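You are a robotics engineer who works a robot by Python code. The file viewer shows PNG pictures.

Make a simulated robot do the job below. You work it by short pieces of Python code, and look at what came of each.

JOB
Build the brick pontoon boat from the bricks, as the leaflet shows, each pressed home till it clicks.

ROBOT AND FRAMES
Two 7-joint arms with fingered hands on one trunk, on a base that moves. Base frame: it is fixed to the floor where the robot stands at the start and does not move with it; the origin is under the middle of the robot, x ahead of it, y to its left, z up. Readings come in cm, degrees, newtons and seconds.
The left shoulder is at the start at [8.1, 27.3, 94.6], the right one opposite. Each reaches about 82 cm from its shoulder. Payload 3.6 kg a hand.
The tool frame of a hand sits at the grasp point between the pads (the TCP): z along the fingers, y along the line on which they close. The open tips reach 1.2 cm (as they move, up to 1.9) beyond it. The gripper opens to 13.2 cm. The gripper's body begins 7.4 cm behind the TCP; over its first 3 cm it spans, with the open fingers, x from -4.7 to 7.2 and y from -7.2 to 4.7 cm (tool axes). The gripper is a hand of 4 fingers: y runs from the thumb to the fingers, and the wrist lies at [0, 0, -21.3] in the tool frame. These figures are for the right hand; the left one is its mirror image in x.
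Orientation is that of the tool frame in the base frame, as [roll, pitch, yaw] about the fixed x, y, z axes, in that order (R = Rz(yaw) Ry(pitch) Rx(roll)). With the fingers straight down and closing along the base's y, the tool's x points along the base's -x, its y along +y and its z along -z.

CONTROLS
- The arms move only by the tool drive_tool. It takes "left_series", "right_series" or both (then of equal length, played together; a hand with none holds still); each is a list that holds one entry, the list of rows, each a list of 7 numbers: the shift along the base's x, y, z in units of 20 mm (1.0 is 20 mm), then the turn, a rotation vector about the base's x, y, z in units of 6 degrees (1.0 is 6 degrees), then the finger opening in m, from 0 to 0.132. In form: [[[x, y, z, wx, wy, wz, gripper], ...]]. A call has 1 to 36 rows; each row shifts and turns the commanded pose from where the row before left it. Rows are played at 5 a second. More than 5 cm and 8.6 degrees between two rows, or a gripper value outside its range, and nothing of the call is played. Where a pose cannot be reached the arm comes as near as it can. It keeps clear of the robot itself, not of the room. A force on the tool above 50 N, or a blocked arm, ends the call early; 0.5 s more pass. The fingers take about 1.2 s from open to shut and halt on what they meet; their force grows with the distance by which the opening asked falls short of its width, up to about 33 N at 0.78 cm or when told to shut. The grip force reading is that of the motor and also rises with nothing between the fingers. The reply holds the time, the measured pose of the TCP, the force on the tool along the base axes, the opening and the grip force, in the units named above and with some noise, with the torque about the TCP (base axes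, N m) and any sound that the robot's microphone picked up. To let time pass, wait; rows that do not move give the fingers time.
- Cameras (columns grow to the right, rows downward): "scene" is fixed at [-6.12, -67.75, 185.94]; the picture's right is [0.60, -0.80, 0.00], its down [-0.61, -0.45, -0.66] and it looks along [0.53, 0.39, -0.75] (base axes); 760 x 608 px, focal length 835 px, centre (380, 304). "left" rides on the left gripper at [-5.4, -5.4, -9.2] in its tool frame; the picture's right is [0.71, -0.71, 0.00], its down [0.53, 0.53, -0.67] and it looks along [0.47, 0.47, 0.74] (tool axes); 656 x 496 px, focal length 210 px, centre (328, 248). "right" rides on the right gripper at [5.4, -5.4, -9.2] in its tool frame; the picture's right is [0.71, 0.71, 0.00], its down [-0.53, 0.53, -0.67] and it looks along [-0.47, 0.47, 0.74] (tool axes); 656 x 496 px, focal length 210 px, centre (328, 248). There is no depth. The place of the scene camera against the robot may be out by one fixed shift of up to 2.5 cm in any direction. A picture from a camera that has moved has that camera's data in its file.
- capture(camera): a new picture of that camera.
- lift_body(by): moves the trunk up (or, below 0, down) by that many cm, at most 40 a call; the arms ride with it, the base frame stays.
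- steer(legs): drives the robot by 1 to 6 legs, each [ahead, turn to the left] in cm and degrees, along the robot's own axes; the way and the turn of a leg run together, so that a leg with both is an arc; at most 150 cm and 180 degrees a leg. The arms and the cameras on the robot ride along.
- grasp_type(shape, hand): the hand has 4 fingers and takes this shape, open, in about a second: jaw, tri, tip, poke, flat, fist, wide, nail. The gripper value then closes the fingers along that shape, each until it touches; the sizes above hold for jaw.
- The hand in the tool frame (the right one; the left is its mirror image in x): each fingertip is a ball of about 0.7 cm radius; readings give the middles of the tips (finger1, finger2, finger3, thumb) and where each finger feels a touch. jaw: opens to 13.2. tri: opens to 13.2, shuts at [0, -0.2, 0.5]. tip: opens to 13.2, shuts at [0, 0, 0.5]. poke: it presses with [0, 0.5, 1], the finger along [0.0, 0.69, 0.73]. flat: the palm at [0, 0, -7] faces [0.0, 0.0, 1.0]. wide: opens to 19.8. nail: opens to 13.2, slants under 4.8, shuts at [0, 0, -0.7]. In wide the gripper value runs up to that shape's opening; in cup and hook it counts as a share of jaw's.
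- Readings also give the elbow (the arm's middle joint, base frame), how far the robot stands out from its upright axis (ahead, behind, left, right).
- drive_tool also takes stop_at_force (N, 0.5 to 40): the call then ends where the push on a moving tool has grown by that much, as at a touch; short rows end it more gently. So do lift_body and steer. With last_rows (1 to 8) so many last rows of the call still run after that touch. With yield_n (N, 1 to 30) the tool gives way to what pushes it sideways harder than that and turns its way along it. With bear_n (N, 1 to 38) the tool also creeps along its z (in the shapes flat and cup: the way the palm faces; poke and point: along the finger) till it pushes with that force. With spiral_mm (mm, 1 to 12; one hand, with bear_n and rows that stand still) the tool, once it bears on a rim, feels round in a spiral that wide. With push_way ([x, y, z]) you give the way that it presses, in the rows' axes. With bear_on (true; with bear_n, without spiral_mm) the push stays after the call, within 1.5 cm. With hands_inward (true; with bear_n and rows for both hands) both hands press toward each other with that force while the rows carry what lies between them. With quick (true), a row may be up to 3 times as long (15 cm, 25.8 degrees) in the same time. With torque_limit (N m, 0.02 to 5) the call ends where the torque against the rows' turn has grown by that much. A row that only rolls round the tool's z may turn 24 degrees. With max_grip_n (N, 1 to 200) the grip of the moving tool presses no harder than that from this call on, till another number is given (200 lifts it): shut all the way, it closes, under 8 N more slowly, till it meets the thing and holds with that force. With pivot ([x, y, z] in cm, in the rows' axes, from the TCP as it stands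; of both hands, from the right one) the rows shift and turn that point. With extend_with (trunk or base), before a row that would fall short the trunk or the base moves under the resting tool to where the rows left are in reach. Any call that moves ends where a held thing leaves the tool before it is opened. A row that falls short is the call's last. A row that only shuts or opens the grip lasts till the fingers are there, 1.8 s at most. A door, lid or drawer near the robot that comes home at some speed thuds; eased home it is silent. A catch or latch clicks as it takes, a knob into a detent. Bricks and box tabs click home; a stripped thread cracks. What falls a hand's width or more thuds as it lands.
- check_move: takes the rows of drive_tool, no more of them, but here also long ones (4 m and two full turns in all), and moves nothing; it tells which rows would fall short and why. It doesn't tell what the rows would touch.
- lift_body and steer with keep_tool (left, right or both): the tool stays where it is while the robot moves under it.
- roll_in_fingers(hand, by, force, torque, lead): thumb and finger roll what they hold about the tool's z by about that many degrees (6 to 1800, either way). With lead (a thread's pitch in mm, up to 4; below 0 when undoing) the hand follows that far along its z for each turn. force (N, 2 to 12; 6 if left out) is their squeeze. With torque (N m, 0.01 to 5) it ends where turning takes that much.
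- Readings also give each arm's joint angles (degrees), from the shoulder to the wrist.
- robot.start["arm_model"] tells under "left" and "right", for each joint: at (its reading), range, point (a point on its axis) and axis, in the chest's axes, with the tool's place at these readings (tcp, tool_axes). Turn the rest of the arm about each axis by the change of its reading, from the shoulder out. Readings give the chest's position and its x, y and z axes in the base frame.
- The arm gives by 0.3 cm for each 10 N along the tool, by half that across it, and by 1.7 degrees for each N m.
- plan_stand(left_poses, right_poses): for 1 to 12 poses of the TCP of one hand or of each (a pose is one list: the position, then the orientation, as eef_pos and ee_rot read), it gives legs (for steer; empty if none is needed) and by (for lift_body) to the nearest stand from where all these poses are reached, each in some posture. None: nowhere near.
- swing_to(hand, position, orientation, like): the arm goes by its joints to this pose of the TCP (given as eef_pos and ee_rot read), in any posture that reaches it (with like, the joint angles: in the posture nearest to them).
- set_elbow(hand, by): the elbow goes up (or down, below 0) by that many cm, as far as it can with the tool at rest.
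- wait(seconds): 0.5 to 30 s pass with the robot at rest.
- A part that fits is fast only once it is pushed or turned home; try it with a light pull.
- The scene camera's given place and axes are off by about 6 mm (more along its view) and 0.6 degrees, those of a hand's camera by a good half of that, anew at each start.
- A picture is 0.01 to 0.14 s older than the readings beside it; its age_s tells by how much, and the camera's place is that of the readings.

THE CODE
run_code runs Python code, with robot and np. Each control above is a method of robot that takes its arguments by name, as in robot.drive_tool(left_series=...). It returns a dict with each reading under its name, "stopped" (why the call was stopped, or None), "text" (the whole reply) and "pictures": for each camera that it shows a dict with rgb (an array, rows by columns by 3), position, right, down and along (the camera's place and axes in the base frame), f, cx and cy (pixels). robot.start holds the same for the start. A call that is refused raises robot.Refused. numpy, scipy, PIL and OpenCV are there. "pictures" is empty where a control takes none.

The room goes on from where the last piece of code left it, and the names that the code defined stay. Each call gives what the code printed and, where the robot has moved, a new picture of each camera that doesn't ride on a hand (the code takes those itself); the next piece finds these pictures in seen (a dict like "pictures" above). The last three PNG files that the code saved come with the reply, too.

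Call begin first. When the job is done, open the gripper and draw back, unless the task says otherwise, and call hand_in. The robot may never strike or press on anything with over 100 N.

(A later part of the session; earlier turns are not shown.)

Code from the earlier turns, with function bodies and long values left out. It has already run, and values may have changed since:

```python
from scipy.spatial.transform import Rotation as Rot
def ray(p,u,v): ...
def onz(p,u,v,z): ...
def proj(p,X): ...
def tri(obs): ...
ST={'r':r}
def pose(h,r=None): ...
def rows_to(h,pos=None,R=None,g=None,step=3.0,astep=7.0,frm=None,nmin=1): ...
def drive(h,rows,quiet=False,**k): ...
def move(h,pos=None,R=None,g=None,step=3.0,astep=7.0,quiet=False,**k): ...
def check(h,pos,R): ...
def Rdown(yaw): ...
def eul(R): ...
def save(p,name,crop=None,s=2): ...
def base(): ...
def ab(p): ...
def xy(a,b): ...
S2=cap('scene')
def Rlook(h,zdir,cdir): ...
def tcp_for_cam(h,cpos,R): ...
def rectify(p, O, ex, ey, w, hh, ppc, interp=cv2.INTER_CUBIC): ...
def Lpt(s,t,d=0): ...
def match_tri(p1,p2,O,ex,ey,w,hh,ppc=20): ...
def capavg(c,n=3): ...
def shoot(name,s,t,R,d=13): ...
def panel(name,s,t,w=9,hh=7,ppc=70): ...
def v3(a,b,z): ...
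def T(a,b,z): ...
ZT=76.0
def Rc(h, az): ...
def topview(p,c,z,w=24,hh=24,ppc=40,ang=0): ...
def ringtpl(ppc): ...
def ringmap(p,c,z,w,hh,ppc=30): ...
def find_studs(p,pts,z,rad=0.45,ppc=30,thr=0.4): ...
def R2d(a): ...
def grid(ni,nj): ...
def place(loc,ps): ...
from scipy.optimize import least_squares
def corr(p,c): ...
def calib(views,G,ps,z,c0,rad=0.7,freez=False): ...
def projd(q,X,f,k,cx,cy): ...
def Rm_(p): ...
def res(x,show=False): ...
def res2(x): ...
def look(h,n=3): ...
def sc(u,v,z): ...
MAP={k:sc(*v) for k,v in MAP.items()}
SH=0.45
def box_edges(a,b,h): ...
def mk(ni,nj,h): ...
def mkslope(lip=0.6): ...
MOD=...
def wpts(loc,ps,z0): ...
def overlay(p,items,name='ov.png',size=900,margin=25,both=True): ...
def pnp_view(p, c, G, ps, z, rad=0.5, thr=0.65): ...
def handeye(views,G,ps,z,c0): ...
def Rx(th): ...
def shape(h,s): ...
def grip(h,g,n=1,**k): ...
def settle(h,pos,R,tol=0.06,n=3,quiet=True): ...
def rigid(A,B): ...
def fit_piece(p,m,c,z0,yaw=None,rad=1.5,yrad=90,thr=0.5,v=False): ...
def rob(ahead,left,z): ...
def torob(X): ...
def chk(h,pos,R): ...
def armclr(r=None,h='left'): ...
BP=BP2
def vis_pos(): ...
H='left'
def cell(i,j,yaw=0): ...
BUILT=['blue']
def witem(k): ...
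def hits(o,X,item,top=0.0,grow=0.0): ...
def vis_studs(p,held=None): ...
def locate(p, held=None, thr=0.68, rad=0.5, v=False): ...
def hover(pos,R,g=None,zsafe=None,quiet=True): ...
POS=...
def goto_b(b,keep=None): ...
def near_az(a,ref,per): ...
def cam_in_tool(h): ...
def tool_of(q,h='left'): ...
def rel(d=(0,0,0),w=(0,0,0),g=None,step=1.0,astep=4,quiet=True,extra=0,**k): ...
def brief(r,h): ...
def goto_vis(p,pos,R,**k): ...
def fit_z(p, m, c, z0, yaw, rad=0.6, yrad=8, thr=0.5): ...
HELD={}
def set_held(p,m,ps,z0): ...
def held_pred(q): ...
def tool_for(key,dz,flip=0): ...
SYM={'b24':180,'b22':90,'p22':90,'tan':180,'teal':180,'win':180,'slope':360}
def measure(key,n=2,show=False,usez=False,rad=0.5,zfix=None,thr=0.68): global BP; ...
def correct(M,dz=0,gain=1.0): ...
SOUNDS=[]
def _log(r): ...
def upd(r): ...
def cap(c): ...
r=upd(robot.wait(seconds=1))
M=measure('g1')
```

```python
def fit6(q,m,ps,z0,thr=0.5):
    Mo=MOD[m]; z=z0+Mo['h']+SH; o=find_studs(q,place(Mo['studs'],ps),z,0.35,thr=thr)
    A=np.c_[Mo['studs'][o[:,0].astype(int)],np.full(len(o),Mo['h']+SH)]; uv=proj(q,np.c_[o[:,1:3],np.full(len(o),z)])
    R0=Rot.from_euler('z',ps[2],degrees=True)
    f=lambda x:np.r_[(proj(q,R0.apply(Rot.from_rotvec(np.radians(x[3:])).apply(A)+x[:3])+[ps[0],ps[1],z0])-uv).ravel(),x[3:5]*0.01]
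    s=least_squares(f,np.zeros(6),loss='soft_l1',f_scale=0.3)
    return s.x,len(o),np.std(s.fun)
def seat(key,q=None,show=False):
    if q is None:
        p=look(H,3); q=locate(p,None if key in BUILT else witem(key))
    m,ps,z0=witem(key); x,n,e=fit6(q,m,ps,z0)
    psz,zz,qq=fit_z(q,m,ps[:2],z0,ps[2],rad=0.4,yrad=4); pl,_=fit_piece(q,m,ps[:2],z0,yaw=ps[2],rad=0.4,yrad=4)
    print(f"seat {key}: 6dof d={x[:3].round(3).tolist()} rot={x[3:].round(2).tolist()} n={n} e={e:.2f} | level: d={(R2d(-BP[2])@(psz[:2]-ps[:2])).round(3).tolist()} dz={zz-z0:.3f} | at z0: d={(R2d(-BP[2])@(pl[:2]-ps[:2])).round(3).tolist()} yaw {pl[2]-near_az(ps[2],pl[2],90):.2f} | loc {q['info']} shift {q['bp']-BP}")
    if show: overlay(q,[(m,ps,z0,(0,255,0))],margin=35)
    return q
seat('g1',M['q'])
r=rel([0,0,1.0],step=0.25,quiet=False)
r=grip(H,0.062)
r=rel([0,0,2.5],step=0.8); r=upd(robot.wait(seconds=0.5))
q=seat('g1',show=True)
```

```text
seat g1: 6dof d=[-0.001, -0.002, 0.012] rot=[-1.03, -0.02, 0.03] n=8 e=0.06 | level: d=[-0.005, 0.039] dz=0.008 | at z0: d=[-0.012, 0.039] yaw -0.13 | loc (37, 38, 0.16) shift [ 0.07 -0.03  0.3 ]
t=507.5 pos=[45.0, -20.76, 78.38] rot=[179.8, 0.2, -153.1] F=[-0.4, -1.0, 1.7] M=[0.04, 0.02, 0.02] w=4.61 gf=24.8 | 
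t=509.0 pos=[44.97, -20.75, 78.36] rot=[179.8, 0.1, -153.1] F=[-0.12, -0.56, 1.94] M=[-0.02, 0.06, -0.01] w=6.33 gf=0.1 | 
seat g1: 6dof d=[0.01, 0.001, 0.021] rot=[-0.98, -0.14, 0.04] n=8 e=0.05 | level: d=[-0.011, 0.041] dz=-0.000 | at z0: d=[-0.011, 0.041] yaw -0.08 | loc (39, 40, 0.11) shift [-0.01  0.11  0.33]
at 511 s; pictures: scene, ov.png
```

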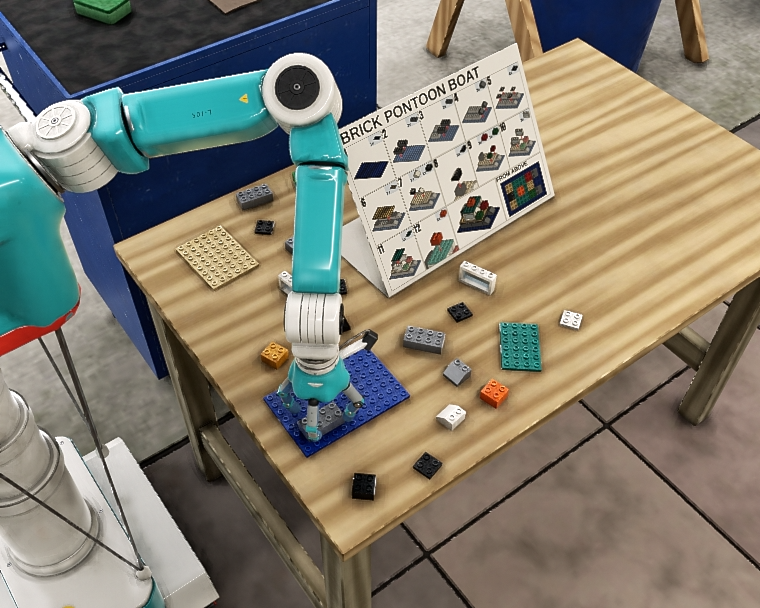

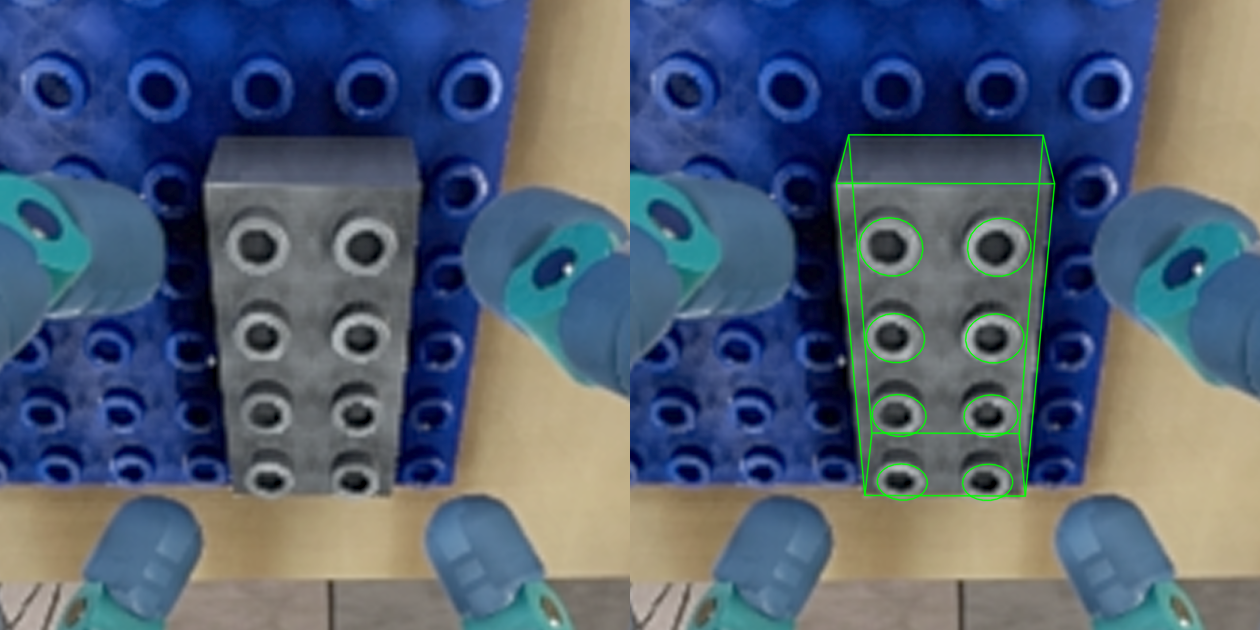

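```python
r=rel([0,0,0.8]); r=grip(H,0.008); r=upd(robot.wait(seconds=0.5)); print(r['left_fingertips'])
p=look(H); q=locate(p); m,pt,zt=witem('g1')
r=goto_vis(q,[*pt[:2],zt+1.92+SH+1.37+0.5],Rc(H,BP[2]),quiet=False)
r=rel([0,0,-1.2],step=0.08,stop_at_force=3,quiet=False)
for i in range(14):
    r=rel([0,0,-0.15],extra=2); brief(r,H)
    f=r.get('left_mean force') or r['left_contact_force']
    if SOUNDS or f[2]>34: break
print(r['left_fingertips'],r.get('left_touch'))
r=rel([0,0,3],step=0.5); r=grip(H,0.06); q=seat('g1')
```

```text
t=513.2 pos=[45.04, -20.93, 81.45] rot=[179.9, 0.2, -153.1] F=[0.09, -0.13, -0.12] M=[0.01, 0.02, 0.0] w=0.96 gf=0.1 | 
[[-1.02, -0.03, 0.54], [0.03, 1.03, 0.52], [0.97, 0.04, 0.58], [-0.01, -1.1, 0.53]]
t=514.6 pos=[44.98, -20.8, 80.83] rot=[179.9, 0.1, -153.1] F=[0.5, -0.5, 0.6] M=[0.0, -0.02, -0.02] w=0.78 gf=0.2 | 
t=517.1 pos=[44.96, -20.92, 80.28] rot=[179.9, 0.1, -153.1] F=[-0.2, 0.5, 2.6] M=[-0.02, 0.02, -0.01] w=0.83 gf=0.0 | stopped in row 10 (left hand): the force on the tool changed by as much as was asked; 
t=518.1 pos=[44.95, -20.91, 80.31] rot=[-179.8, 0.1, -153.1] F=[0.4, -0.54, 4.86] M=[-0.03, 0.0, -0.01] w=0.74 gf=0.0 | 
t=518.8 pos=[44.95, -20.92, 80.29] rot=[-179.7, 0.0, -153.1] F=[0.95, -0.21, 8.7] M=[-0.08, -0.04, -0.03] w=0.75 gf=0.1 | 
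   SOUND: heard: click
t=519.5 pos=[44.92, -20.95, 80.24] rot=[-179.7, 0.0, -153.1] F=[1.58, 0.46, 10.49] M=[0.02, 0.02, 0.01] w=0.85 gf=0.1 | heard: click
[[-1.02, -0.03, 0.54], [0.03, 1.03, 0.52], [1.11, -0.02, 0.49], [-0.05, -1.11, 0.55]] [[-0.97, 0.17, 1.28], [0.0, 0.91, 1.27], [0.98, 0.09, 1.31], [-0.03, -1.18, 1.24]]
t=522.1 pos=[45.01, -20.79, 82.81] rot=[180.0, 0.1, -153.0] F=[0.12, -0.04, 0.1] M=[0.0, -0.02, -0.01] w=6.03 gf=0.0 | 
seat g1: 6dof d=[0.01, -0.005, 0.016] rot=[-0.13, -0.04, 0.02] n=8 e=0.05 | level: d=[0.006, 0.0] dz=0.012 | at z0: d=[-0.002, 0.0] yaw 0.01 | loc (40, 40, 0.11) shift [0.   0.19 0.22]
at 522 s; pictures: scene
```

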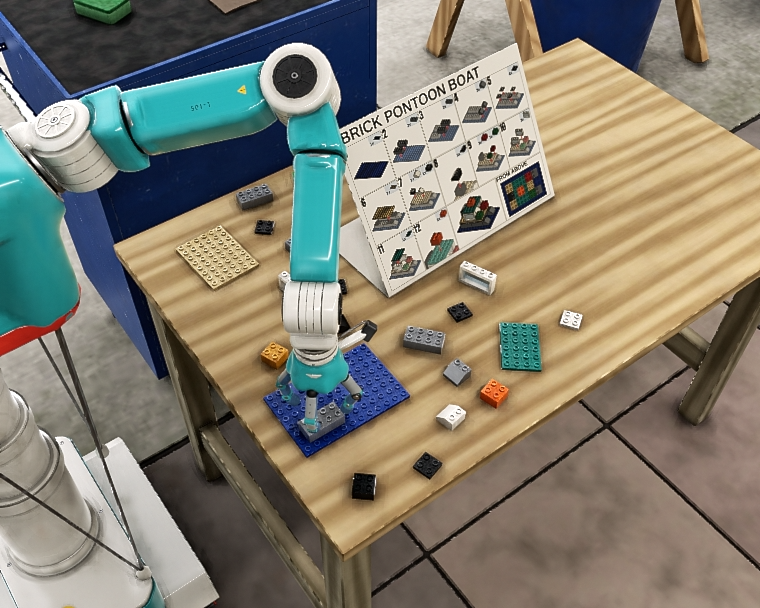

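```python
BUILT.append('g1'); BP=BP+[0.03,0.12,0.25]
def fz(r): return (r.get('left_mean force') or r['left_contact_force'])[2]
def find(name,m,az_ref,per,g,yaw=None,yrad=90,z=85.5,daz=0,off=(0,0),z2=81.5,show=True):
    # hover over a loose piece, fit it; returns picture and pose (yaw chosen so that camera azimuth = yaw+daz is near az_ref)
    c=POS[name][:2] if name in POS else MAP[name]
    r=hover([*c,z],Rc(H,az_ref),g=g,quiet=False)
    p=look(H); ps,q=fit_piece(p,m,c,ZT,yaw=yaw,yrad=yrad,rad=1.2); print(name,ps,q)
    ps[2]=near_az(ps[2],az_ref-daz,per)
    r=hover([*place(np.array([off]),ps)[0],z2],Rc(H,ps[2]+daz),zsafe=z2+1,quiet=False)
    p=look(H); ps,q=fit_piece(p,m,ps[:2],ZT,yaw=ps[2],yrad=8,rad=0.6); print(name,ps,q); POS[name]=ps
    if show: overlay(p,[(m,ps,ZT)],margin=45,name='find.png',size=700)
    return p,ps
def take(p,m,ps,g,hz=1.95,daz=0,off=(0,0),force=25,lift=4,show=True,usez=True):
    r=goto_vis(p,[*place(np.array([off]),ps)[0],ZT+hz],Rc(H,ps[2]+daz),step=0.6,stop_at_force=4,quiet=False)
    r=grip(H,g,max_grip_n=force); r=upd(robot.wait(seconds=0.6)); print(r['left_fingertips'],r.get('left_touch'),r['left_finger_force'])
    p1=look(H); a=fit_z(p1,m,ps[:2],ZT,ps[2],rad=0.7); t1=tool_of(p1)[0]; print('gripped',a,t1)
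    r=rel([0,0,lift]); r=upd(robot.wait(seconds=0.5))
    p=look(H); t=tool_of(p)[0]; zg=ZT+t[2]-t1[2]
    ps2,z0,q=fit_z(p,m,a[0][:2],zg,a[0][2]); print('lifted',ps2,z0,q,'expected z',zg,t)
    if not usez: z0=zg; ps2,q=fit_piece(p,m,a[0][:2],z0,yaw=a[0][2],rad=0.6,yrad=8)
    set_held(p,m,ps2,z0); print(HELD, 'tilt',fit6(p,m,ps2,z0) if len(MOD[m]['studs'])>=4 and m!='win' else '')
    if show: overlay(p,[(m,ps2,z0)],margin=30,name='held.png',size=700)
    return p
def align(key,flip=0,h0=3.0,h1=0.8,tol=0.045,**k):
    tp,Rt=tool_for(key,h0,flip); r=hover(tp,Rt,quiet=False)
    M=measure(key,**k)
    assert np.linalg.norm(M['e'])<0.5 and abs(M['ey'])<4 and M['q']['info'][0]>=6
    correct(M,dz=h1-M['h'])
    for i in range(5):
        M=measure(key,**k)
        if np.linalg.norm(M['e'])<tol and abs(M['ey'])<0.5: break
        correct(M,gain=0.9 if i else 1.0)
    return M
def push(fmax=19,step=0.15,n=14,stop_click=True,verbose=True):
    ns=len(SOUNDS); log=[]
    for i in range(n):
        r=rel([0,0,-step],extra=2); log.append((round(fz(r),1),r['left_eef_pos'][2]))
        if (stop_click and len(SOUNDS)>ns) or fz(r)>fmax or r.get('stopped'): break
    if verbose: print('push',log,r.get('left_mean force'),r['left_moment'])
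    return r,len(SOUNDS)>ns,(i+1)*step
def unload():
    f=fz(upd(robot.wait(seconds=0.5)))
    if f>2.5: r=rel([0,0,(f-1.5)*0.04],step=0.25)
def press(key,pts=((0,0),),g=0.008,fmax=30,az=None,until_click=True,ztop=None):
    m,pt,zt=witem(key); z=(zt+MOD[m]['h']+SH if ztop is None else ztop)+1.3
    t=pose(H)[0]
    if t[2]<z+1.0: rel([0,0,z+1.2-t[2]],step=0.8)
    grip(H,g,quiet=True); clicked=False
    for pp in pts:
        upd(robot.wait(seconds=0.5)); p=look(H,2); q=locate(p,None if key in BUILT else witem(key)); t,Rt=tool_of(q)
        R=Rt if az is None else Rc(H,BP[2]+az); xy_=place(np.array([pp]),pt)[0]
        goto_vis(q,[*xy_,t[2]],R); rel([0,0,z+0.6-t[2]],step=0.6,stop_at_force=4)
        r=rel([0,0,-1.5],step=0.1,stop_at_force=3)
        r,c,d=push(fmax,stop_click=until_click); clicked|=c
        rel([0,0,d+1.6],step=0.5)
        if c and until_click: break
    return clicked
p,ps=find('greyD','b24',-68,180,0.062)
```

```text
at [67.6, -24.09, 85.55] want [ 67.81 -23.95  85.5 ] [83.1, 98.9, -112.8, 82.5, -66.7, 59.9, -16.1] clr [11.5 11.1  9.7 21.6]
greyD [ 67.96 -23.79 -67.34] (0.85, 8, 0.016, 0.997)
at [68.03, -23.6, 81.5] want [ 67.96 -23.79  81.5 ] [77.5, 95.9, -113.7, 80.9, -64.9, 53.3, -17.0] clr [10.5  9.9  7.3 19.1]
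greyD [ 67.89 -23.91 -67.2 ] (0.86, 8, 0.01, 0.998)
at 527 s; pictures: scene, find.png
```

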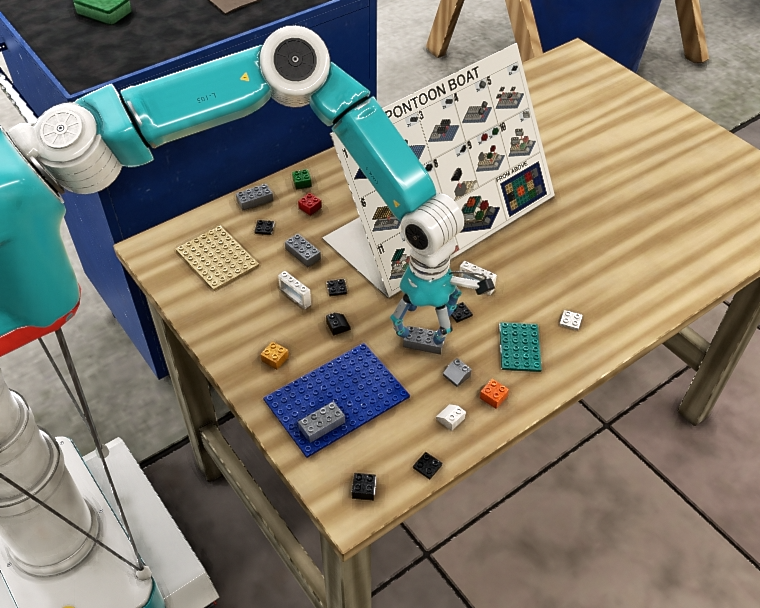

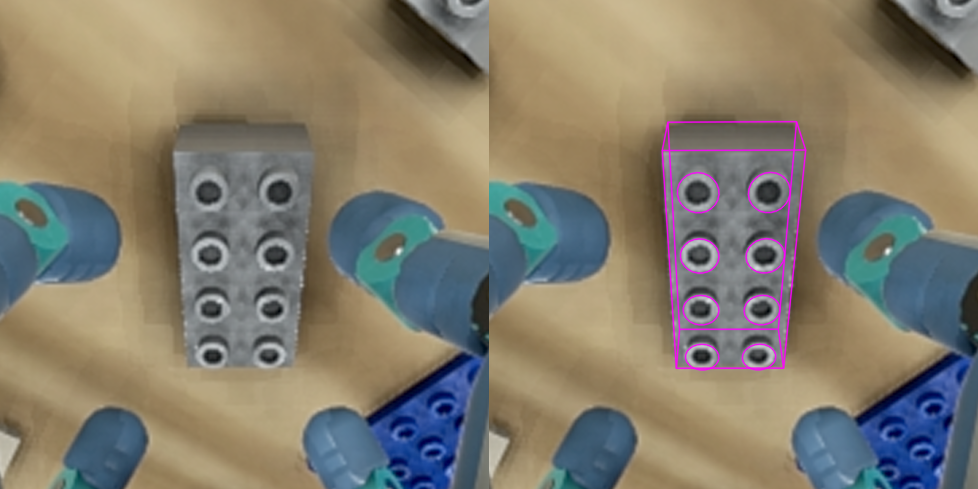

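```python
p=take(p,'b24',ps,0.036,hz=2.1,show=False)
M=align('g2'); M=measure('g2',show=True)
```

```text
t=528.7 pos=[67.77, -23.91, 78.17] rot=[179.8, 0.0, 157.9] F=[0.7, -0.6, 0.1] M=[0.01, -0.06, -0.02] w=6.22 gf=0.0 | 
t=530.0 pos=[67.76, -23.9, 78.17] rot=[180.0, -0.1, 157.9] F=[-0.13, -0.09, 0.11] M=[0.02, -0.02, -0.01] w=4.34 gf=25.1 | 
[[-2.79, 0.0, 0.36], [-0.02, 2.66, 0.32], [2.76, -0.07, 0.4], [0.01, -2.51, 0.39]] [[-2.55, -0.27, 0.9], [0.31, 2.55, 0.59], [2.42, 0.26, 0.65], [-0.34, -2.44, 0.78]] 25.4
gripped (array([ 67.92, -23.91, -67.17]), np.float64(76.22519851921486), (0.83, 8, 0.024, 1.0)) [ 67.86 -23.84  78.19]
lifted [ 67.91 -23.98 -67.11] 80.28516219137232 (0.83, 8, 0.024, 1.0) expected z 80.05984305725923 [ 67.86 -23.92  82.25]
{'m': 'b24', 'off': array([-0.07, -0.04,  1.97]), 'dyaw': np.float64(-225.07352510127237)} tilt (array([-0.11, -0.03, -0.09, -0.65,  0.81,  0.1 ]), 8, np.float64(0.09422627386211903))
at [46.85, -14.69, 81.53] want [ 46.89 -14.67  81.61] [87.4, 92.1, -114.7, 123.4, -95.7, 53.4, 90.3] clr [13.1 14.  20.9 18.9]
g2: err x -0.024 y 0.096 yaw -0.35 | above 3.01 (by scale 3.01) | piece (0.83, 8, 0.018, 1.0) loc (25, 25, 0.11) plate shift [ 0.05 -0.02  0.07] dz 0.04 tilt [-0.09 -0.26]
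g2: err x -0.015 y -0.069 yaw 0.15 | above 0.94 (by scale 0.95) | piece (0.82, 8, 0.023, 1.001) loc (27, 27, 0.13) plate shift [ 0.04 -0.13  0.16] dz 0.00 tilt [-0.27 -0.1 ]
g2: err x 0.034 y 0.019 yaw 0.13 | above 0.86 (by scale 0.87) | piece (0.82, 8, 0.021, 1.001) loc (25, 25, 0.1) plate shift [0.02 0.08 0.01] dz -0.04 tilt [-0.06 -0.09]
g2: err x 0.034 y 0.019 yaw 0.13 | above 0.86 (by scale 0.87) | piece (0.82, 8, 0.021, 1.001) loc (25, 25, 0.1) plate shift [0.02 0.08 0.01] dz -0.04 tilt [-0.06 -0.09]
at 539 s; pictures: scene, ov.png
```

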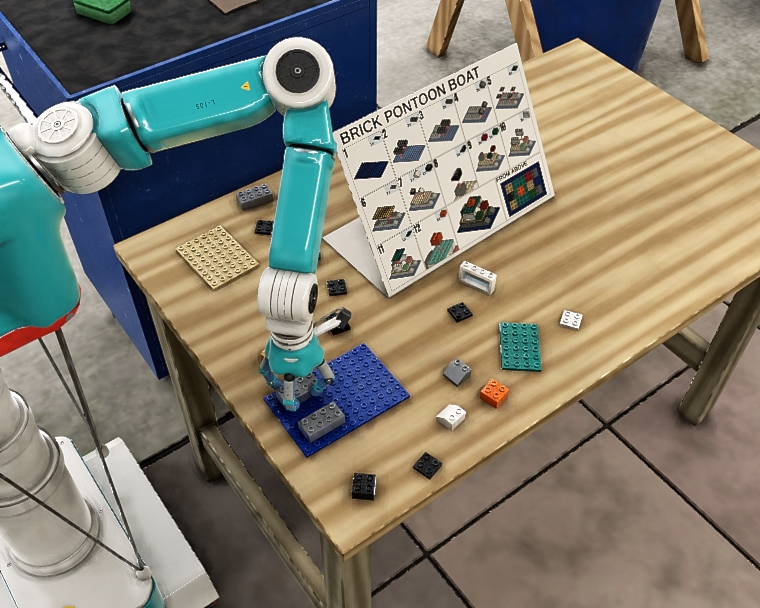

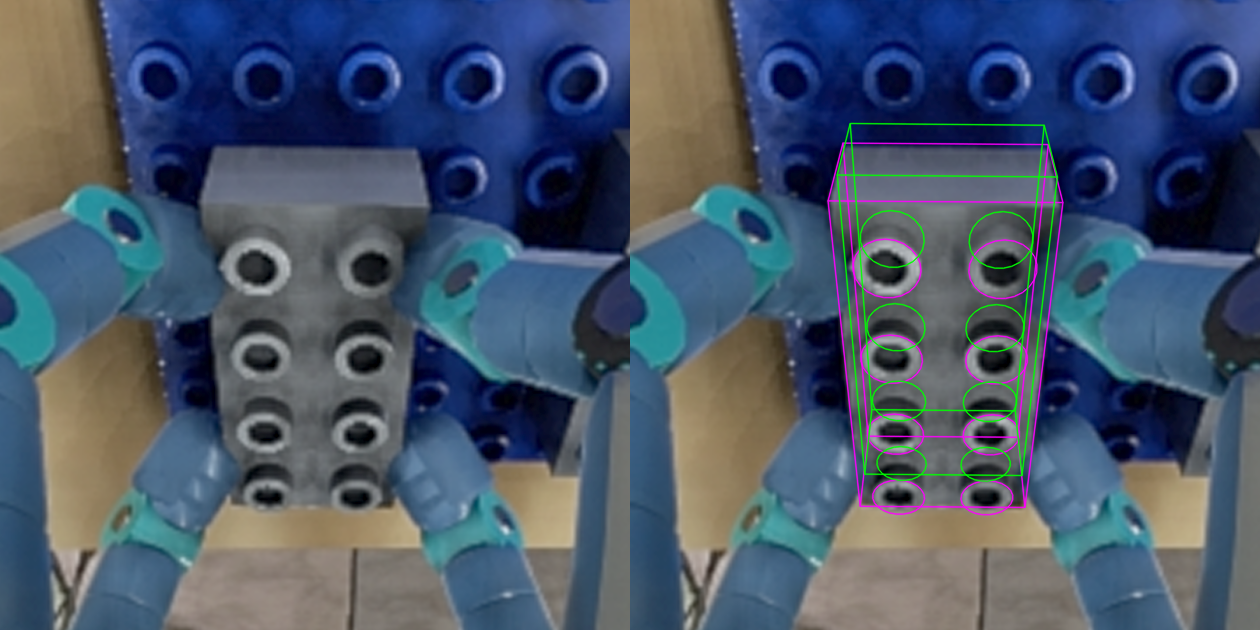

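```python
def measure(key,n=2,show=False,usez=False,rad=0.5,zfix=None,thr=0.68,six=None):
    p=look(H,n); q=locate(p,held_pred(p),rad=rad,thr=thr); m,pp,zp=held_pred(q)
    psz,zz,qq=fit_z(q,m,pp[:2],zp,pp[2],rad=0.5,yrad=6); tilt=np.zeros(2)
    if six is None: six=m in('b24','tan','teal')
    if six:
        x,nn,e6=fit6(q,m,psz,zz); ps=np.r_[place(x[None,:2],psz)[0],psz[2]+x[5]]; z0=zz+x[2]; tilt=R2d(psz[2])@x[3:5]; qq=(qq,round(e6,2))
    elif usez: ps,z0=psz,zz
    else:
        z0=zp if zfix is None else zfix; ps,qq=fit_piece(q,m,pp[:2],z0,yaw=pp[2],rad=0.5,yrad=6)
    _,pt,zt=witem(key); e=R2d(-BP[2])@(ps[:2]-pt[:2]); ey=ps[2]-near_az(pt[2],ps[2],SYM[m])
    print(f"{key}: err x {e[0]:.3f} y {e[1]:.3f} yaw {ey:.2f} tilt {R2d(-BP[2])@tilt} | above {z0-zt:.2f} (scale {zz-zt:.2f}) | {qq} loc {q['info']} shift {q['bp']-BP}")
    if show: overlay(q,[(m,ps,z0),(m,pt,zt,(0,255,0))],margin=35,size=800)
    return dict(q=q,ps=ps,z0=z0,e=e,ey=ey,d=pt[:2]-ps[:2],h=z0-zt,hs=zz-zt,tilt=tilt)
def correct(M,dz=0,gain=1.0):
    t,Rt=tool_of(M['q']); ey=M['ey'] if abs(M['ey'])>0.15 else 0
    w=-np.r_[M['tilt']*(np.linalg.norm(M['tilt'])>0.4),ey]
    arm=np.r_[M['ps'][:2],M['z0']]-t; d=np.r_[M['d']*gain,dz]-(Rot.from_rotvec(np.radians(w)).apply(arm)-arm)
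    rel(d,w,step=0.5); upd(robot.wait(seconds=0.5))
M=measure('g2'); correct(M); M=measure('g2')
if np.linalg.norm(M['e'])>0.05: correct(M); M=measure('g2')
r=rel([0,0,-(M['h']+0.1)],step=0.07,stop_at_force=3,quiet=False)
M=measure('g2')
r,c,d=push(22); M=measure('g2')
```

```text
g2: err x -0.088 y 0.006 yaw 0.18 tilt [-0.32  0.96] | above 0.76 (scale 0.87) | ((0.82, 8, 0.021, 1.0), np.float64(0.07)) loc (25, 25, 0.1) shift [0.02 0.08 0.01]
g2: err x 0.008 y 0.032 yaw 0.19 tilt [-0.1   0.29] | above 0.79 (scale 0.82) | ((0.83, 8, 0.012, 1.0), np.float64(0.07)) loc (27, 27, 0.11) shift [0.01 0.01 0.14]
t=542.7 pos=[46.77, -14.75, 79.0] rot=[-179.7, 0.6, -152.6] F=[-1.4, 0.4, 2.3] M=[-0.02, -0.01, 0.0] w=4.27 gf=25.0 | stopped in row 9 (left hand): the force on the tool changed by as much as was asked; 
g2: err x -0.044 y 0.009 yaw 0.04 tilt [-0.21  0.33] | above 0.31 (scale 0.35) | ((0.83, 8, 0.013, 1.0), np.float64(0.08)) loc (26, 26, 0.14) shift [ 0.02 -0.    0.18]
   SOUND: heard: click
push [(4.2, 78.99), (6.9, 78.98), (11.5, 78.95), (13.5, 78.95), (16.3, 78.94), (18.4, 78.92), (18.4, 78.49)] [3.25, 2.2, 18.39] [0.09, -0.04, -0.03]
g2: err x -0.007 y 0.002 yaw 0.07 tilt [-0.39 -0.09] | above 0.01 (scale -0.00) | ((0.83, 8, 0.012, 1.0), np.float64(0.06)) loc (25, 25, 0.11) shift [ 0.11 -0.03  0.2 ]
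at 550 s; pictures: scene
```

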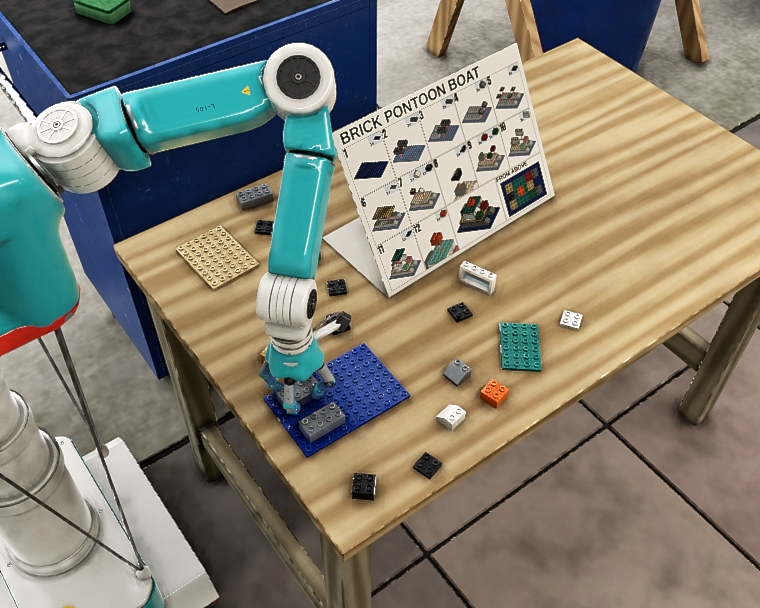

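```python
def release(g,up=3):
    unload(); grip(H,g,quiet=True); rel([0,0,up],step=0.8); upd(robot.wait(seconds=0.5))
release(0.058); q=seat('g2'); BUILT.append('g2')
f0=onz(S2,160,378,0)
for z in [80,85,90,95]: print(z,ab(sc(68,95,z)),ab(sc(47,134,z-5)),ab(sc(100,12,z+2)))
print(ab(sc(160,378,0)))
r=hover(T(14,40,92),Rc(H,-107),quiet=False)
r=goto_b(80)
```

```text
seat g2: 6dof d=[0.01, -0.005, 0.031] rot=[-0.44, -0.13, 0.09] n=8 e=0.08 | level: d=[-0.006, 0.012] dz=0.014 | at z0: d=[-0.015, 0.012] yaw 0.07 | loc (28, 28, 0.1) shift [0.03 0.09 0.2 ]
80 [ 11.24 117.25] [  3.72 114.15] [ 29.95 141.3 ]
85 [  9.51 109.62] [  2.4 107. ] [ 27.29 132.37]
90 [  7.78 101.99] [ 1.09 99.85] [ 24.63 123.43]
95 [ 6.06 94.35] [-0.22 92.7 ] [ 21.97 114.49]
[ 6.66 99.72]
at [56.01, -0.22, 92.0] want [56.   -0.28 92.  ] [-52.8, 74.8, 55.1, 143.9, -89.0, 93.7, -17.4] clr [14.6 10.6 14.  19.6]
base None [-32.45  80.37] -106.5 tcp [13.91 63.44] [-52.8, 74.8, 55.1, 143.9, -89.0, 93.7, -17.4] [35.5 20.2 19.4 17.6]
at 563 s; pictures: scene
```

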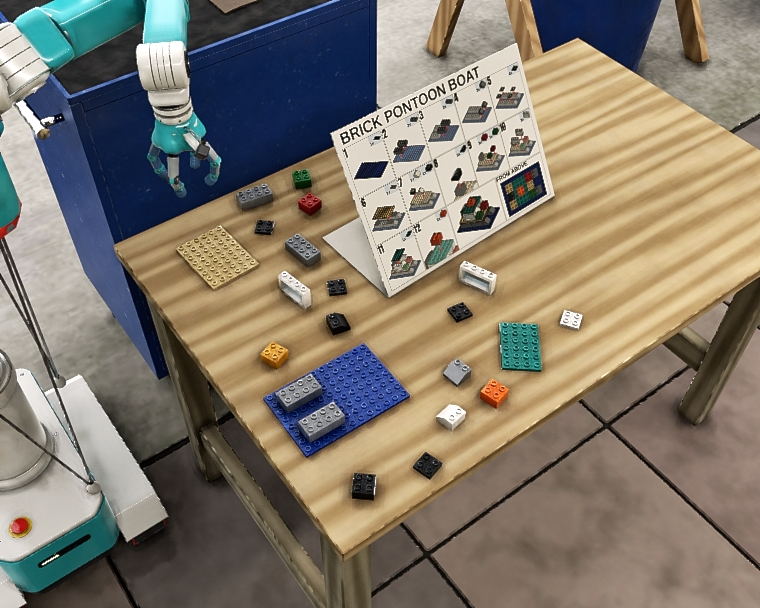

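```python
r=ST['r']; print(ab(r['left_elbow']),r['left_elbow'][2],r['stands out'])
print(chk(H,[*MAP['greyC'],85],Rc(H,-20)))
print(chk(H,T(22,55,92),Rc(H,-107)))
```

```text
[24.7  90.33] 111.41 [46.0, 25.9, 63.8, 54.0]
every row is in reach
every row is in reach
at 563 s; pictures: scene
```

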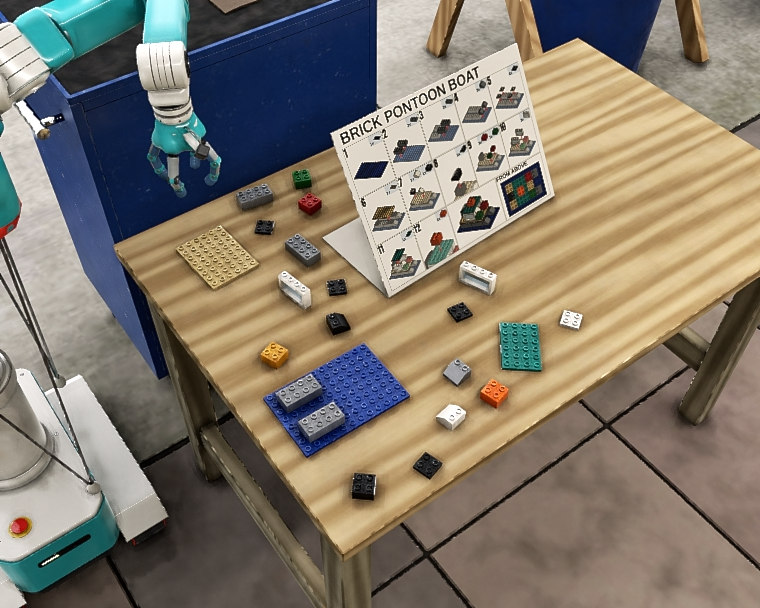

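```python
def arm(): r=ST['r']; print('tcp',ab(r['left_eef_pos']),r['left_eef_pos'][2],'elbow',ab(r['left_elbow']),r['left_elbow'][2],r['left_joint angles'],'clr',armclr())
r=move(H,T(18,50,90),None); arm()
r=upd(robot.set_elbow(hand='left',by=12)); arm(); print(r['text'].split('\n')[-1])
```

```text
t=564.9 pos=[62.61, 8.14, 89.92] rot=[-179.8, 0.4, 117.7] F=[0.5, -0.7, -0.1] M=[-0.03, 0.01, 0.0] w=5.92 gf=0.1 | 
tcp [17.89 49.97] 89.92 elbow [25.61 76.61] 120.37 [-40.8, 105.9, 29.4, 116.6, -81.2, 70.7, -22.8] clr [26.8 10.8 10.  12.3]
tcp [17.84 50.01] 89.97 elbow [25.5  76.75] 120.88 [-47.6, 106.5, 35.8, 116.4, -80.9, 70.0, -22.9] clr [27.2 10.9 10.1 12.3]
chest axes: [[-0.2834, -0.9581, -0.0415], [0.9589, -0.2837, 0.0], [-0.0118, -0.0397, 0.9991]]
at 566 s; pictures: scene
```

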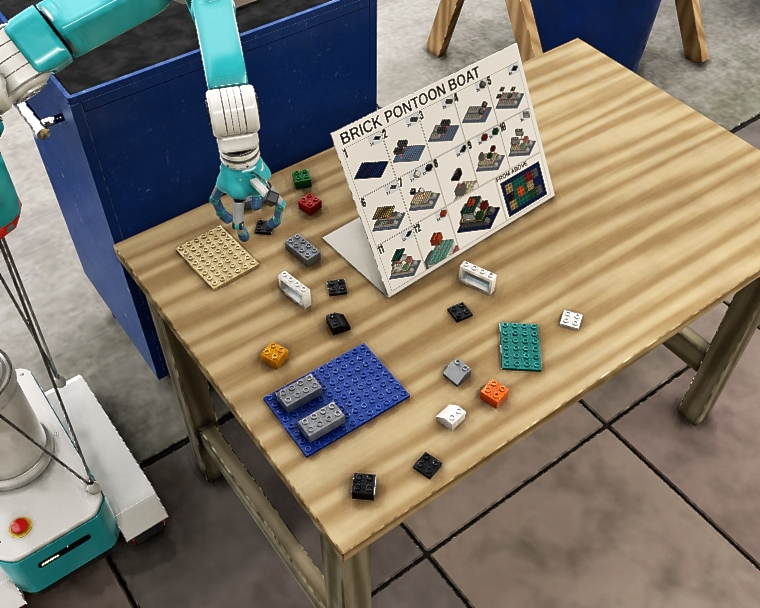

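```python
r=move(H,T(14,46,94),None,quiet=True); arm()
try:
    r=upd(robot.swing_to(hand='left',position=[float(x) for x in T(14,46,94)],orientation=eul(Rc(H,-107)),like=[80,102,-92,115,-82,72,-15])); brief(r,H)
except robot.Refused as e: print(e)
arm()
```

```text
tcp [14.07 46.02] 94.07 elbow [23.39 72.28] 124.76 [-44.6, 117.6, 37.4, 113.1, -71.9, 69.6, -19.5] clr [26.4 15.8 13.7 17.5]
t=572.0 pos=[57.65, 5.52, 93.94] rot=[179.8, -0.3, 117.7] F=[-0.5, 0.5, -0.5] M=[-0.01, 0.01, -0.01] w=5.92 gf=0.0 | 
tcp [13.9  46.03] 93.94 elbow [25.09 71.91] 121.34 [74.5, 105.8, -77.8, 119.6, -78.1, 76.8, -16.3] clr [23.6 15.1 13.9 17.6]
at 572 s; pictures: scene
```

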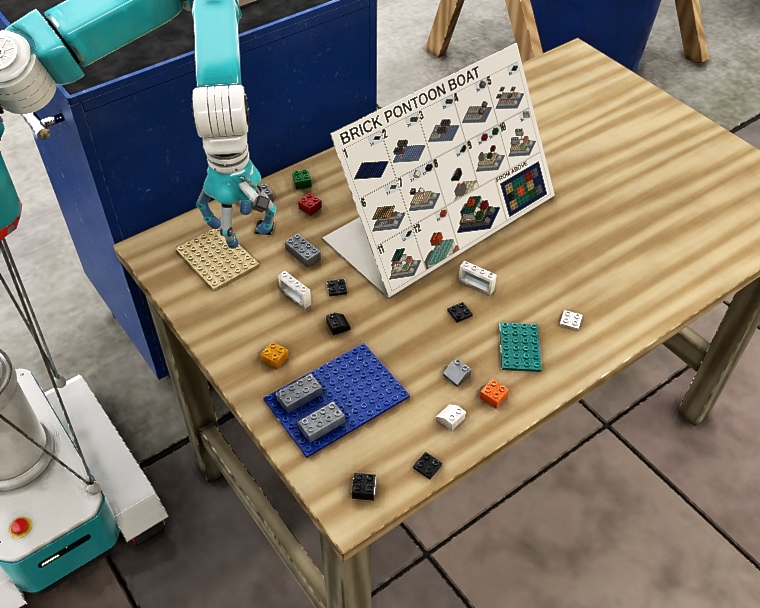

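```python
r=move(H,T(21,60,88),None,quiet=True); arm()
p,ps=find('greyC','b24',-20,180,0.062); arm()
for nm,m in [('green','b22'),('red','b22')]: print(nm,MAP[nm],fit_piece(p,m,MAP[nm],ZT))
p=take(p,'b24',ps,0.036,hz=2.05); arm()
```

```text
tcp [21.13 60.05] 87.92 elbow [23.33 84.57] 124.98 [68.8, 129.9, -97.8, 130.6, -84.0, 57.2, -34.3] clr [35.5 11.5 11.6 10.7]
at [77.43, 22.35, 85.71] want [77.46 22.58 85.5 ] [63.5, 138.2, -109.1, 122.9, -79.3, 46.1, 30.4] clr [38.7 14.7 15.4 18.1]
greyC [ 77.06  22.26 -25.66] (0.83, 8, 0.016, 1.0)
at [77.13, 22.31, 81.44] want [77.06 22.26 81.5 ] [63.0, 131.6, -115.5, 121.3, -84.2, 38.4, 29.7] clr [36.5 14.4 15.4 19.4]
greyC [ 77.12  22.31 -25.76] (0.81, 8, 0.034, 1.004)
tcp [27.67 67.74] 81.44 elbow [22.32 85.67] 125.1 [63.0, 131.6, -115.5, 121.3, -84.2, 38.4, 29.7] clr [36.5 14.4 15.4 19.4]
green [86.95 18.72] (array([ 86.22,  19.15, -86.52]), (0.43, 1, None, None))
red [82.36 12.6 ] (array([81.98, 12.51, -4.24]), (0.8, 3, 0.001, 0.999))
t=580.5 pos=[77.17, 22.39, 77.95] rot=[179.6, 0.1, -160.9] F=[0.0, 0.0, 0.2] M=[0.01, -0.03, 0.0] w=6.27 gf=0.2 | 
t=581.9 pos=[77.11, 22.28, 77.91] rot=[179.6, 0.0, -160.9] F=[-0.23, 0.07, 0.02] M=[0.01, -0.01, 0.0] w=4.67 gf=24.6 | 
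[[-2.8, 0.03, 0.34], [-0.05, 2.65, 0.35], [2.62, 0.01, 0.43], [-0.02, -2.63, 0.44]] [[-2.65, -0.39, 0.67], [0.29, 2.53, 0.53], [2.53, 0.31, 0.5], [-0.26, -2.36, 0.42]] 24.8
gripped (array([ 77.16,  22.37, -25.19]), np.float64(76.20711918299747), (0.82, 8, 0.013, 1.0)) [77.13 22.34 77.99]
lifted [ 77.22  22.35 -25.18] 80.28203037037545 (0.82, 8, 0.015, 1.0) expected z 80.10252888377968 [77.22 22.3  82.09]
{'m': 'b24', 'off': array([-0.02,  0.03,  1.81]), 'dyaw': np.float64(135.59873797497661)} tilt (array([-0.03, -0.02, -0.02, -0.63,  0.24,  0.11]), 8, np.float64(0.06987009253002444))
tcp [27.61 67.54] 82.02 elbow [22.28 85.7 ] 125.46 [63.0, 132.3, -114.2, 121.1, -82.3, 40.1, 27.6] clr [36.6 14.  15.  18.9]
at 584 s; pictures: scene, find.png, held.png
```

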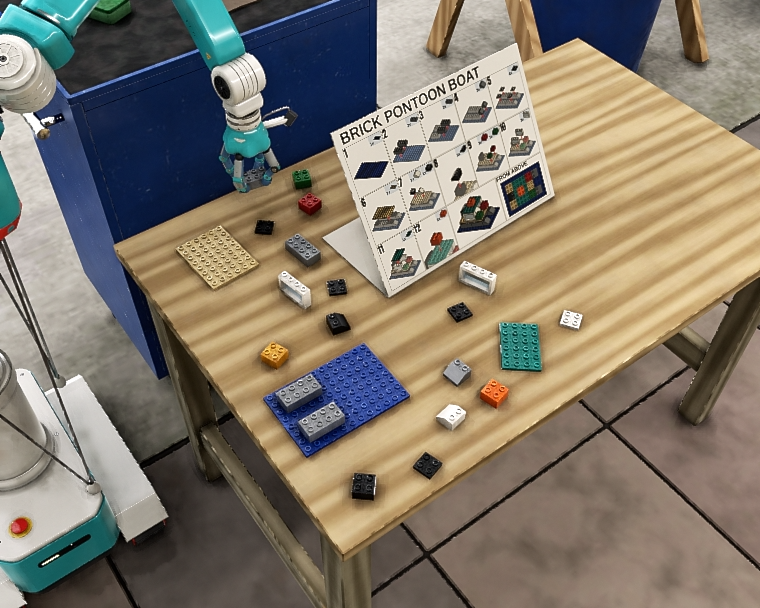

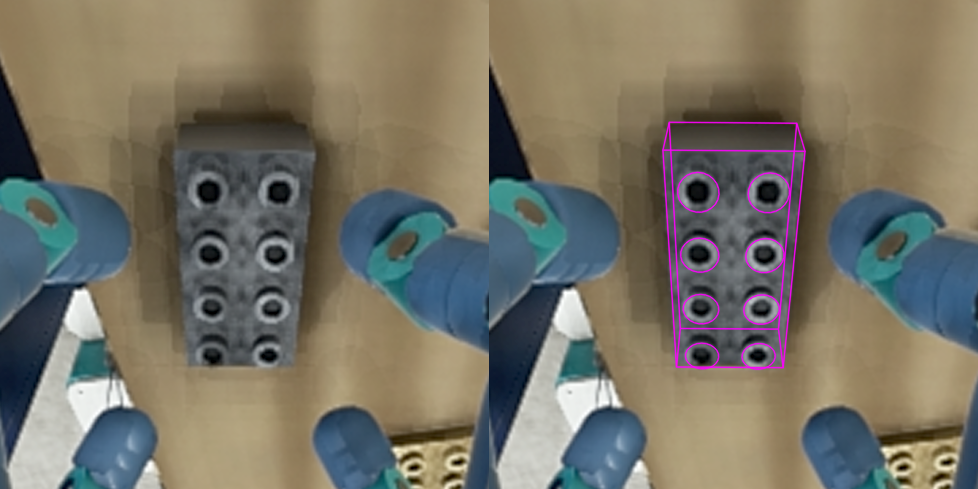

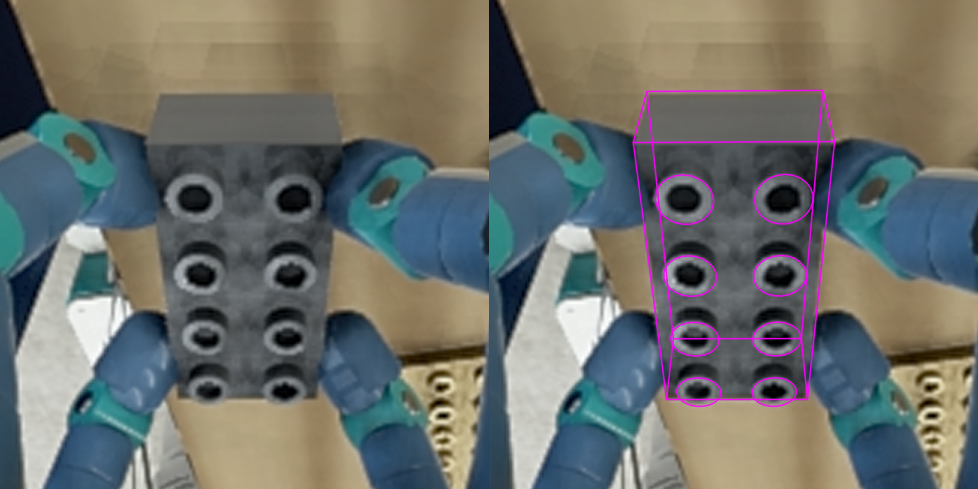

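```python
def align(key,flip=0,h0=3.0,h1=0.8,tol=0.045,side=(0,0),keep=(0,0),**k):
    tp,Rt=tool_for(key,h0,flip); sw=R2d(BP[2])@np.array(side,float); kw=R2d(BP[2])@np.array(keep,float)
    r=hover(tp+[*sw,0],Rt,quiet=False)
    M=measure(key,**k)
    assert np.linalg.norm(M['e']-side)<0.55 and abs(M['ey'])<5 and M['q']['info'][0]>=6
    M['d']=M['d']+sw; correct(M)
    rel([0,0,h1-M['h']],step=0.4,stop_at_force=3,quiet=False); upd(robot.wait(seconds=0.5))
    for i in range(5):
        M=measure(key,**k)
        if np.linalg.norm(M['e']-keep)<tol and abs(M['ey'])<0.5 and np.linalg.norm(M['tilt'])<0.7: break
        M['d']=M['d']+kw; correct(M,gain=0.9 if i else 1.0)
    return M
def tobuild(b=57):
    t=pose(H)[0]
    if t[2]<86: rel([0,0,87-t[2]],step=1.5)
    r=move(H,T(16,ab(base())[1]-31,88),None,quiet=True); arm()
    goto_b(b); arm()
tobuild()
M=align('g3',side=(0.3,0),keep=(0.02,0)); brief(ST['r'],H)
M=measure('g3',show=True)
```

```text
tcp [15.98 49.45] 88.11 elbow [25.13 74.07] 121.67 [68.0, 109.4, -84.9, 123.1, -83.7, 65.0, 62.9] clr [25.5 11.6 11.8  6.9]
base None [-32.27  57.01] -106.5 tcp [16.17 25.95] [68.0, 109.5, -85.0, 123.1, -83.7, 64.8, 62.8] [12.7 12.1 15.4 16.3]
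tcp [16.17 25.95] 87.96 elbow [25.43 50.73] 121.73 [68.0, 109.5, -85.0, 123.1, -83.7, 64.8, 62.8] clr [12.7 12.1 15.4 16.3]
at [51.44, -22.74, 81.33] want [ 51.35 -22.87  81.45] [64.1, 89.9, -84.3, 103.1, -87.4, 62.7, 69.2] clr [ 8.9  9.9 18.4 19.4]
g3: err x 0.351 y 0.123 yaw -0.49 tilt [-0.86 -0.1 ] | above 2.93 (scale 2.91) | ((0.84, 8, 0.015, 1.0), np.float64(0.05)) loc (34, 34, 0.11) shift [0.11 0.05 0.1 ]
t=594.9 pos=[51.27, -22.82, 79.37] rot=[179.7, 0.3, -153.4] F=[-0.7, 0.4, -0.5] M=[0.01, -0.01, -0.02] w=4.67 gf=24.5 | 
g3: err x 0.323 y 0.026 yaw -0.04 tilt [ 0.12 -0.08] | above 0.91 (scale 0.90) | ((0.84, 8, 0.007, 1.0), np.float64(0.05)) loc (30, 30, 0.11) shift [-0.01  0.04  0.09]
g3: err x 0.085 y -0.006 yaw -0.02 tilt [ 0.11 -0.13] | above 0.93 (scale 0.91) | ((0.84, 8, 0.009, 1.0), np.float64(0.06)) loc (31, 31, 0.11) shift [-0.    0.1   0.16]
g3: err x 0.006 y -0.021 yaw -0.05 tilt [ 0.07 -0.2 ] | above 0.95 (scale 0.93) | ((0.84, 8, 0.008, 1.0), np.float64(0.05)) loc (32, 32, 0.14) shift [ 0.07 -0.07  0.17]
t=597.8 pos=[50.96, -22.92, 79.29] rot=[179.7, 0.3, -153.4] F=[-0.34, -0.06, -0.34] M=[-0.03, -0.03, 0.02] w=4.67 gf=24.3 | 
g3: err x 0.006 y -0.021 yaw -0.05 tilt [ 0.06 -0.2 ] | above 0.96 (scale 0.93) | ((0.84, 8, 0.008, 1.0), np.float64(0.05)) loc (32, 32, 0.13) shift [ 0.07 -0.07  0.17]
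at 598 s; pictures: scene, ov.png
```

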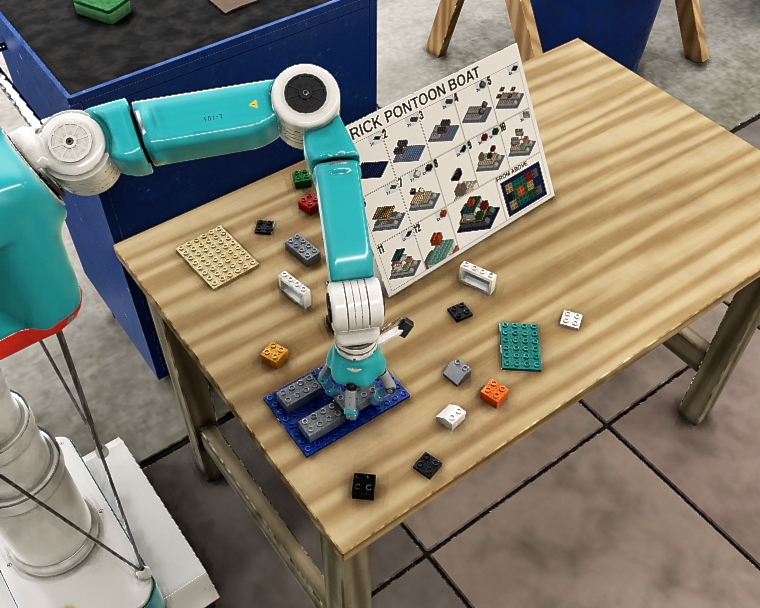

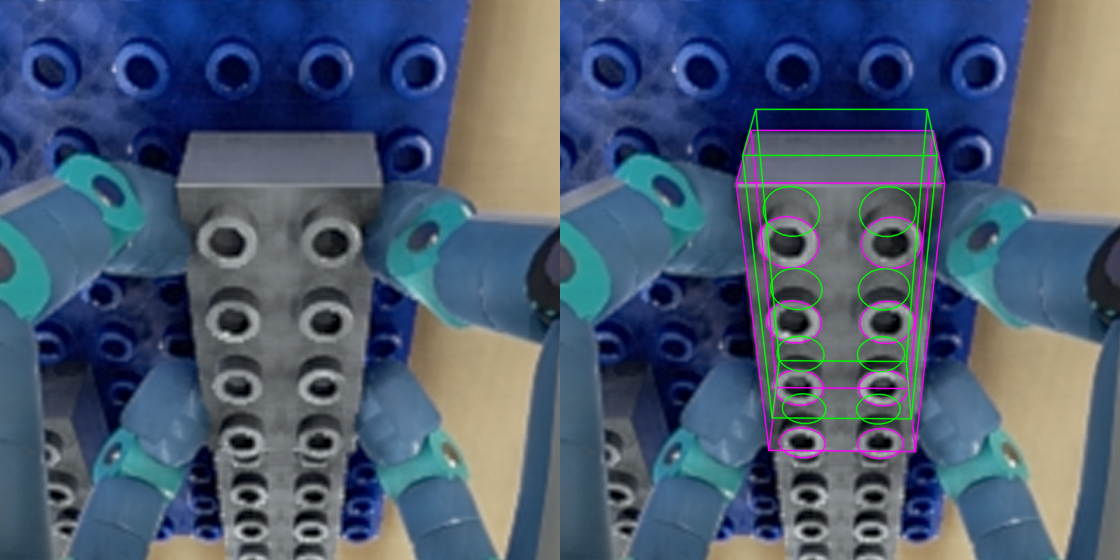

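```python
def insert(key,M,fmax=22,hmax=0.40,**k):
    r=rel([0,0,-(M['h']+0.1)],step=0.07,stop_at_force=3,quiet=False)
    M=measure(key,**k)
    if M['h']>hmax or np.linalg.norm(M['e'])>0.13: print('NOT ON STUDS?'); return M,None
    r,c,d=push(fmax); M=measure(key,**k); return M,c
M,c=insert('g3',M)
if c is not None:
    release(0.058); q=seat('g3')
    if not c: c=press('g3'); grip(H,0.058,quiet=True); q=seat('g3')
    if c: BUILT.append('g3')
print(BUILT)
```

```text
t=600.7 pos=[50.99, -22.78, 78.77] rot=[179.7, 0.3, -153.4] F=[-0.4, 1.2, 1.9] M=[0.02, 0.0, -0.01] w=4.66 gf=24.7 | stopped in row 12 (left hand): the force on the tool changed by as much as was asked; 
g3: err x -0.007 y 0.008 yaw 0.01 tilt [-0.03 -0.24] | above 0.32 (scale 0.29) | ((0.85, 8, 0.01, 1.0), np.float64(0.05)) loc (32, 32, 0.13) shift [-0.03 -0.07  0.12]
   SOUND: heard: click
push [(3.9, 78.76), (6.0, 78.75), (9.9, 78.72), (12.3, 78.77), (16.3, 78.74), (18.4, 78.72), (20.5, 78.69), (18.8, 78.34)] [2.24, 2.31, 18.77] [0.07, 0.01, -0.08]
g3: err x -0.043 y 0.007 yaw 0.04 tilt [-0.18  0.05] | above -0.04 (scale -0.03) | ((0.85, 8, 0.007, 1.0), np.float64(0.04)) loc (32, 32, 0.12) shift [ 0.01 -0.1   0.13]
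seat g3: 6dof d=[0.011, 0.014, -0.001] rot=[-0.04, -0.28, -0.08] n=8 e=0.07 | level: d=[-0.026, 0.016] dz=-0.039 | at z0: d=[0.001, 0.016] yaw -0.09 | loc (42, 42, 0.1) shift [ 0.05 -0.15  0.07]
['blue', 'g1', 'g2', 'g3']
at 613 s; pictures: scene
```

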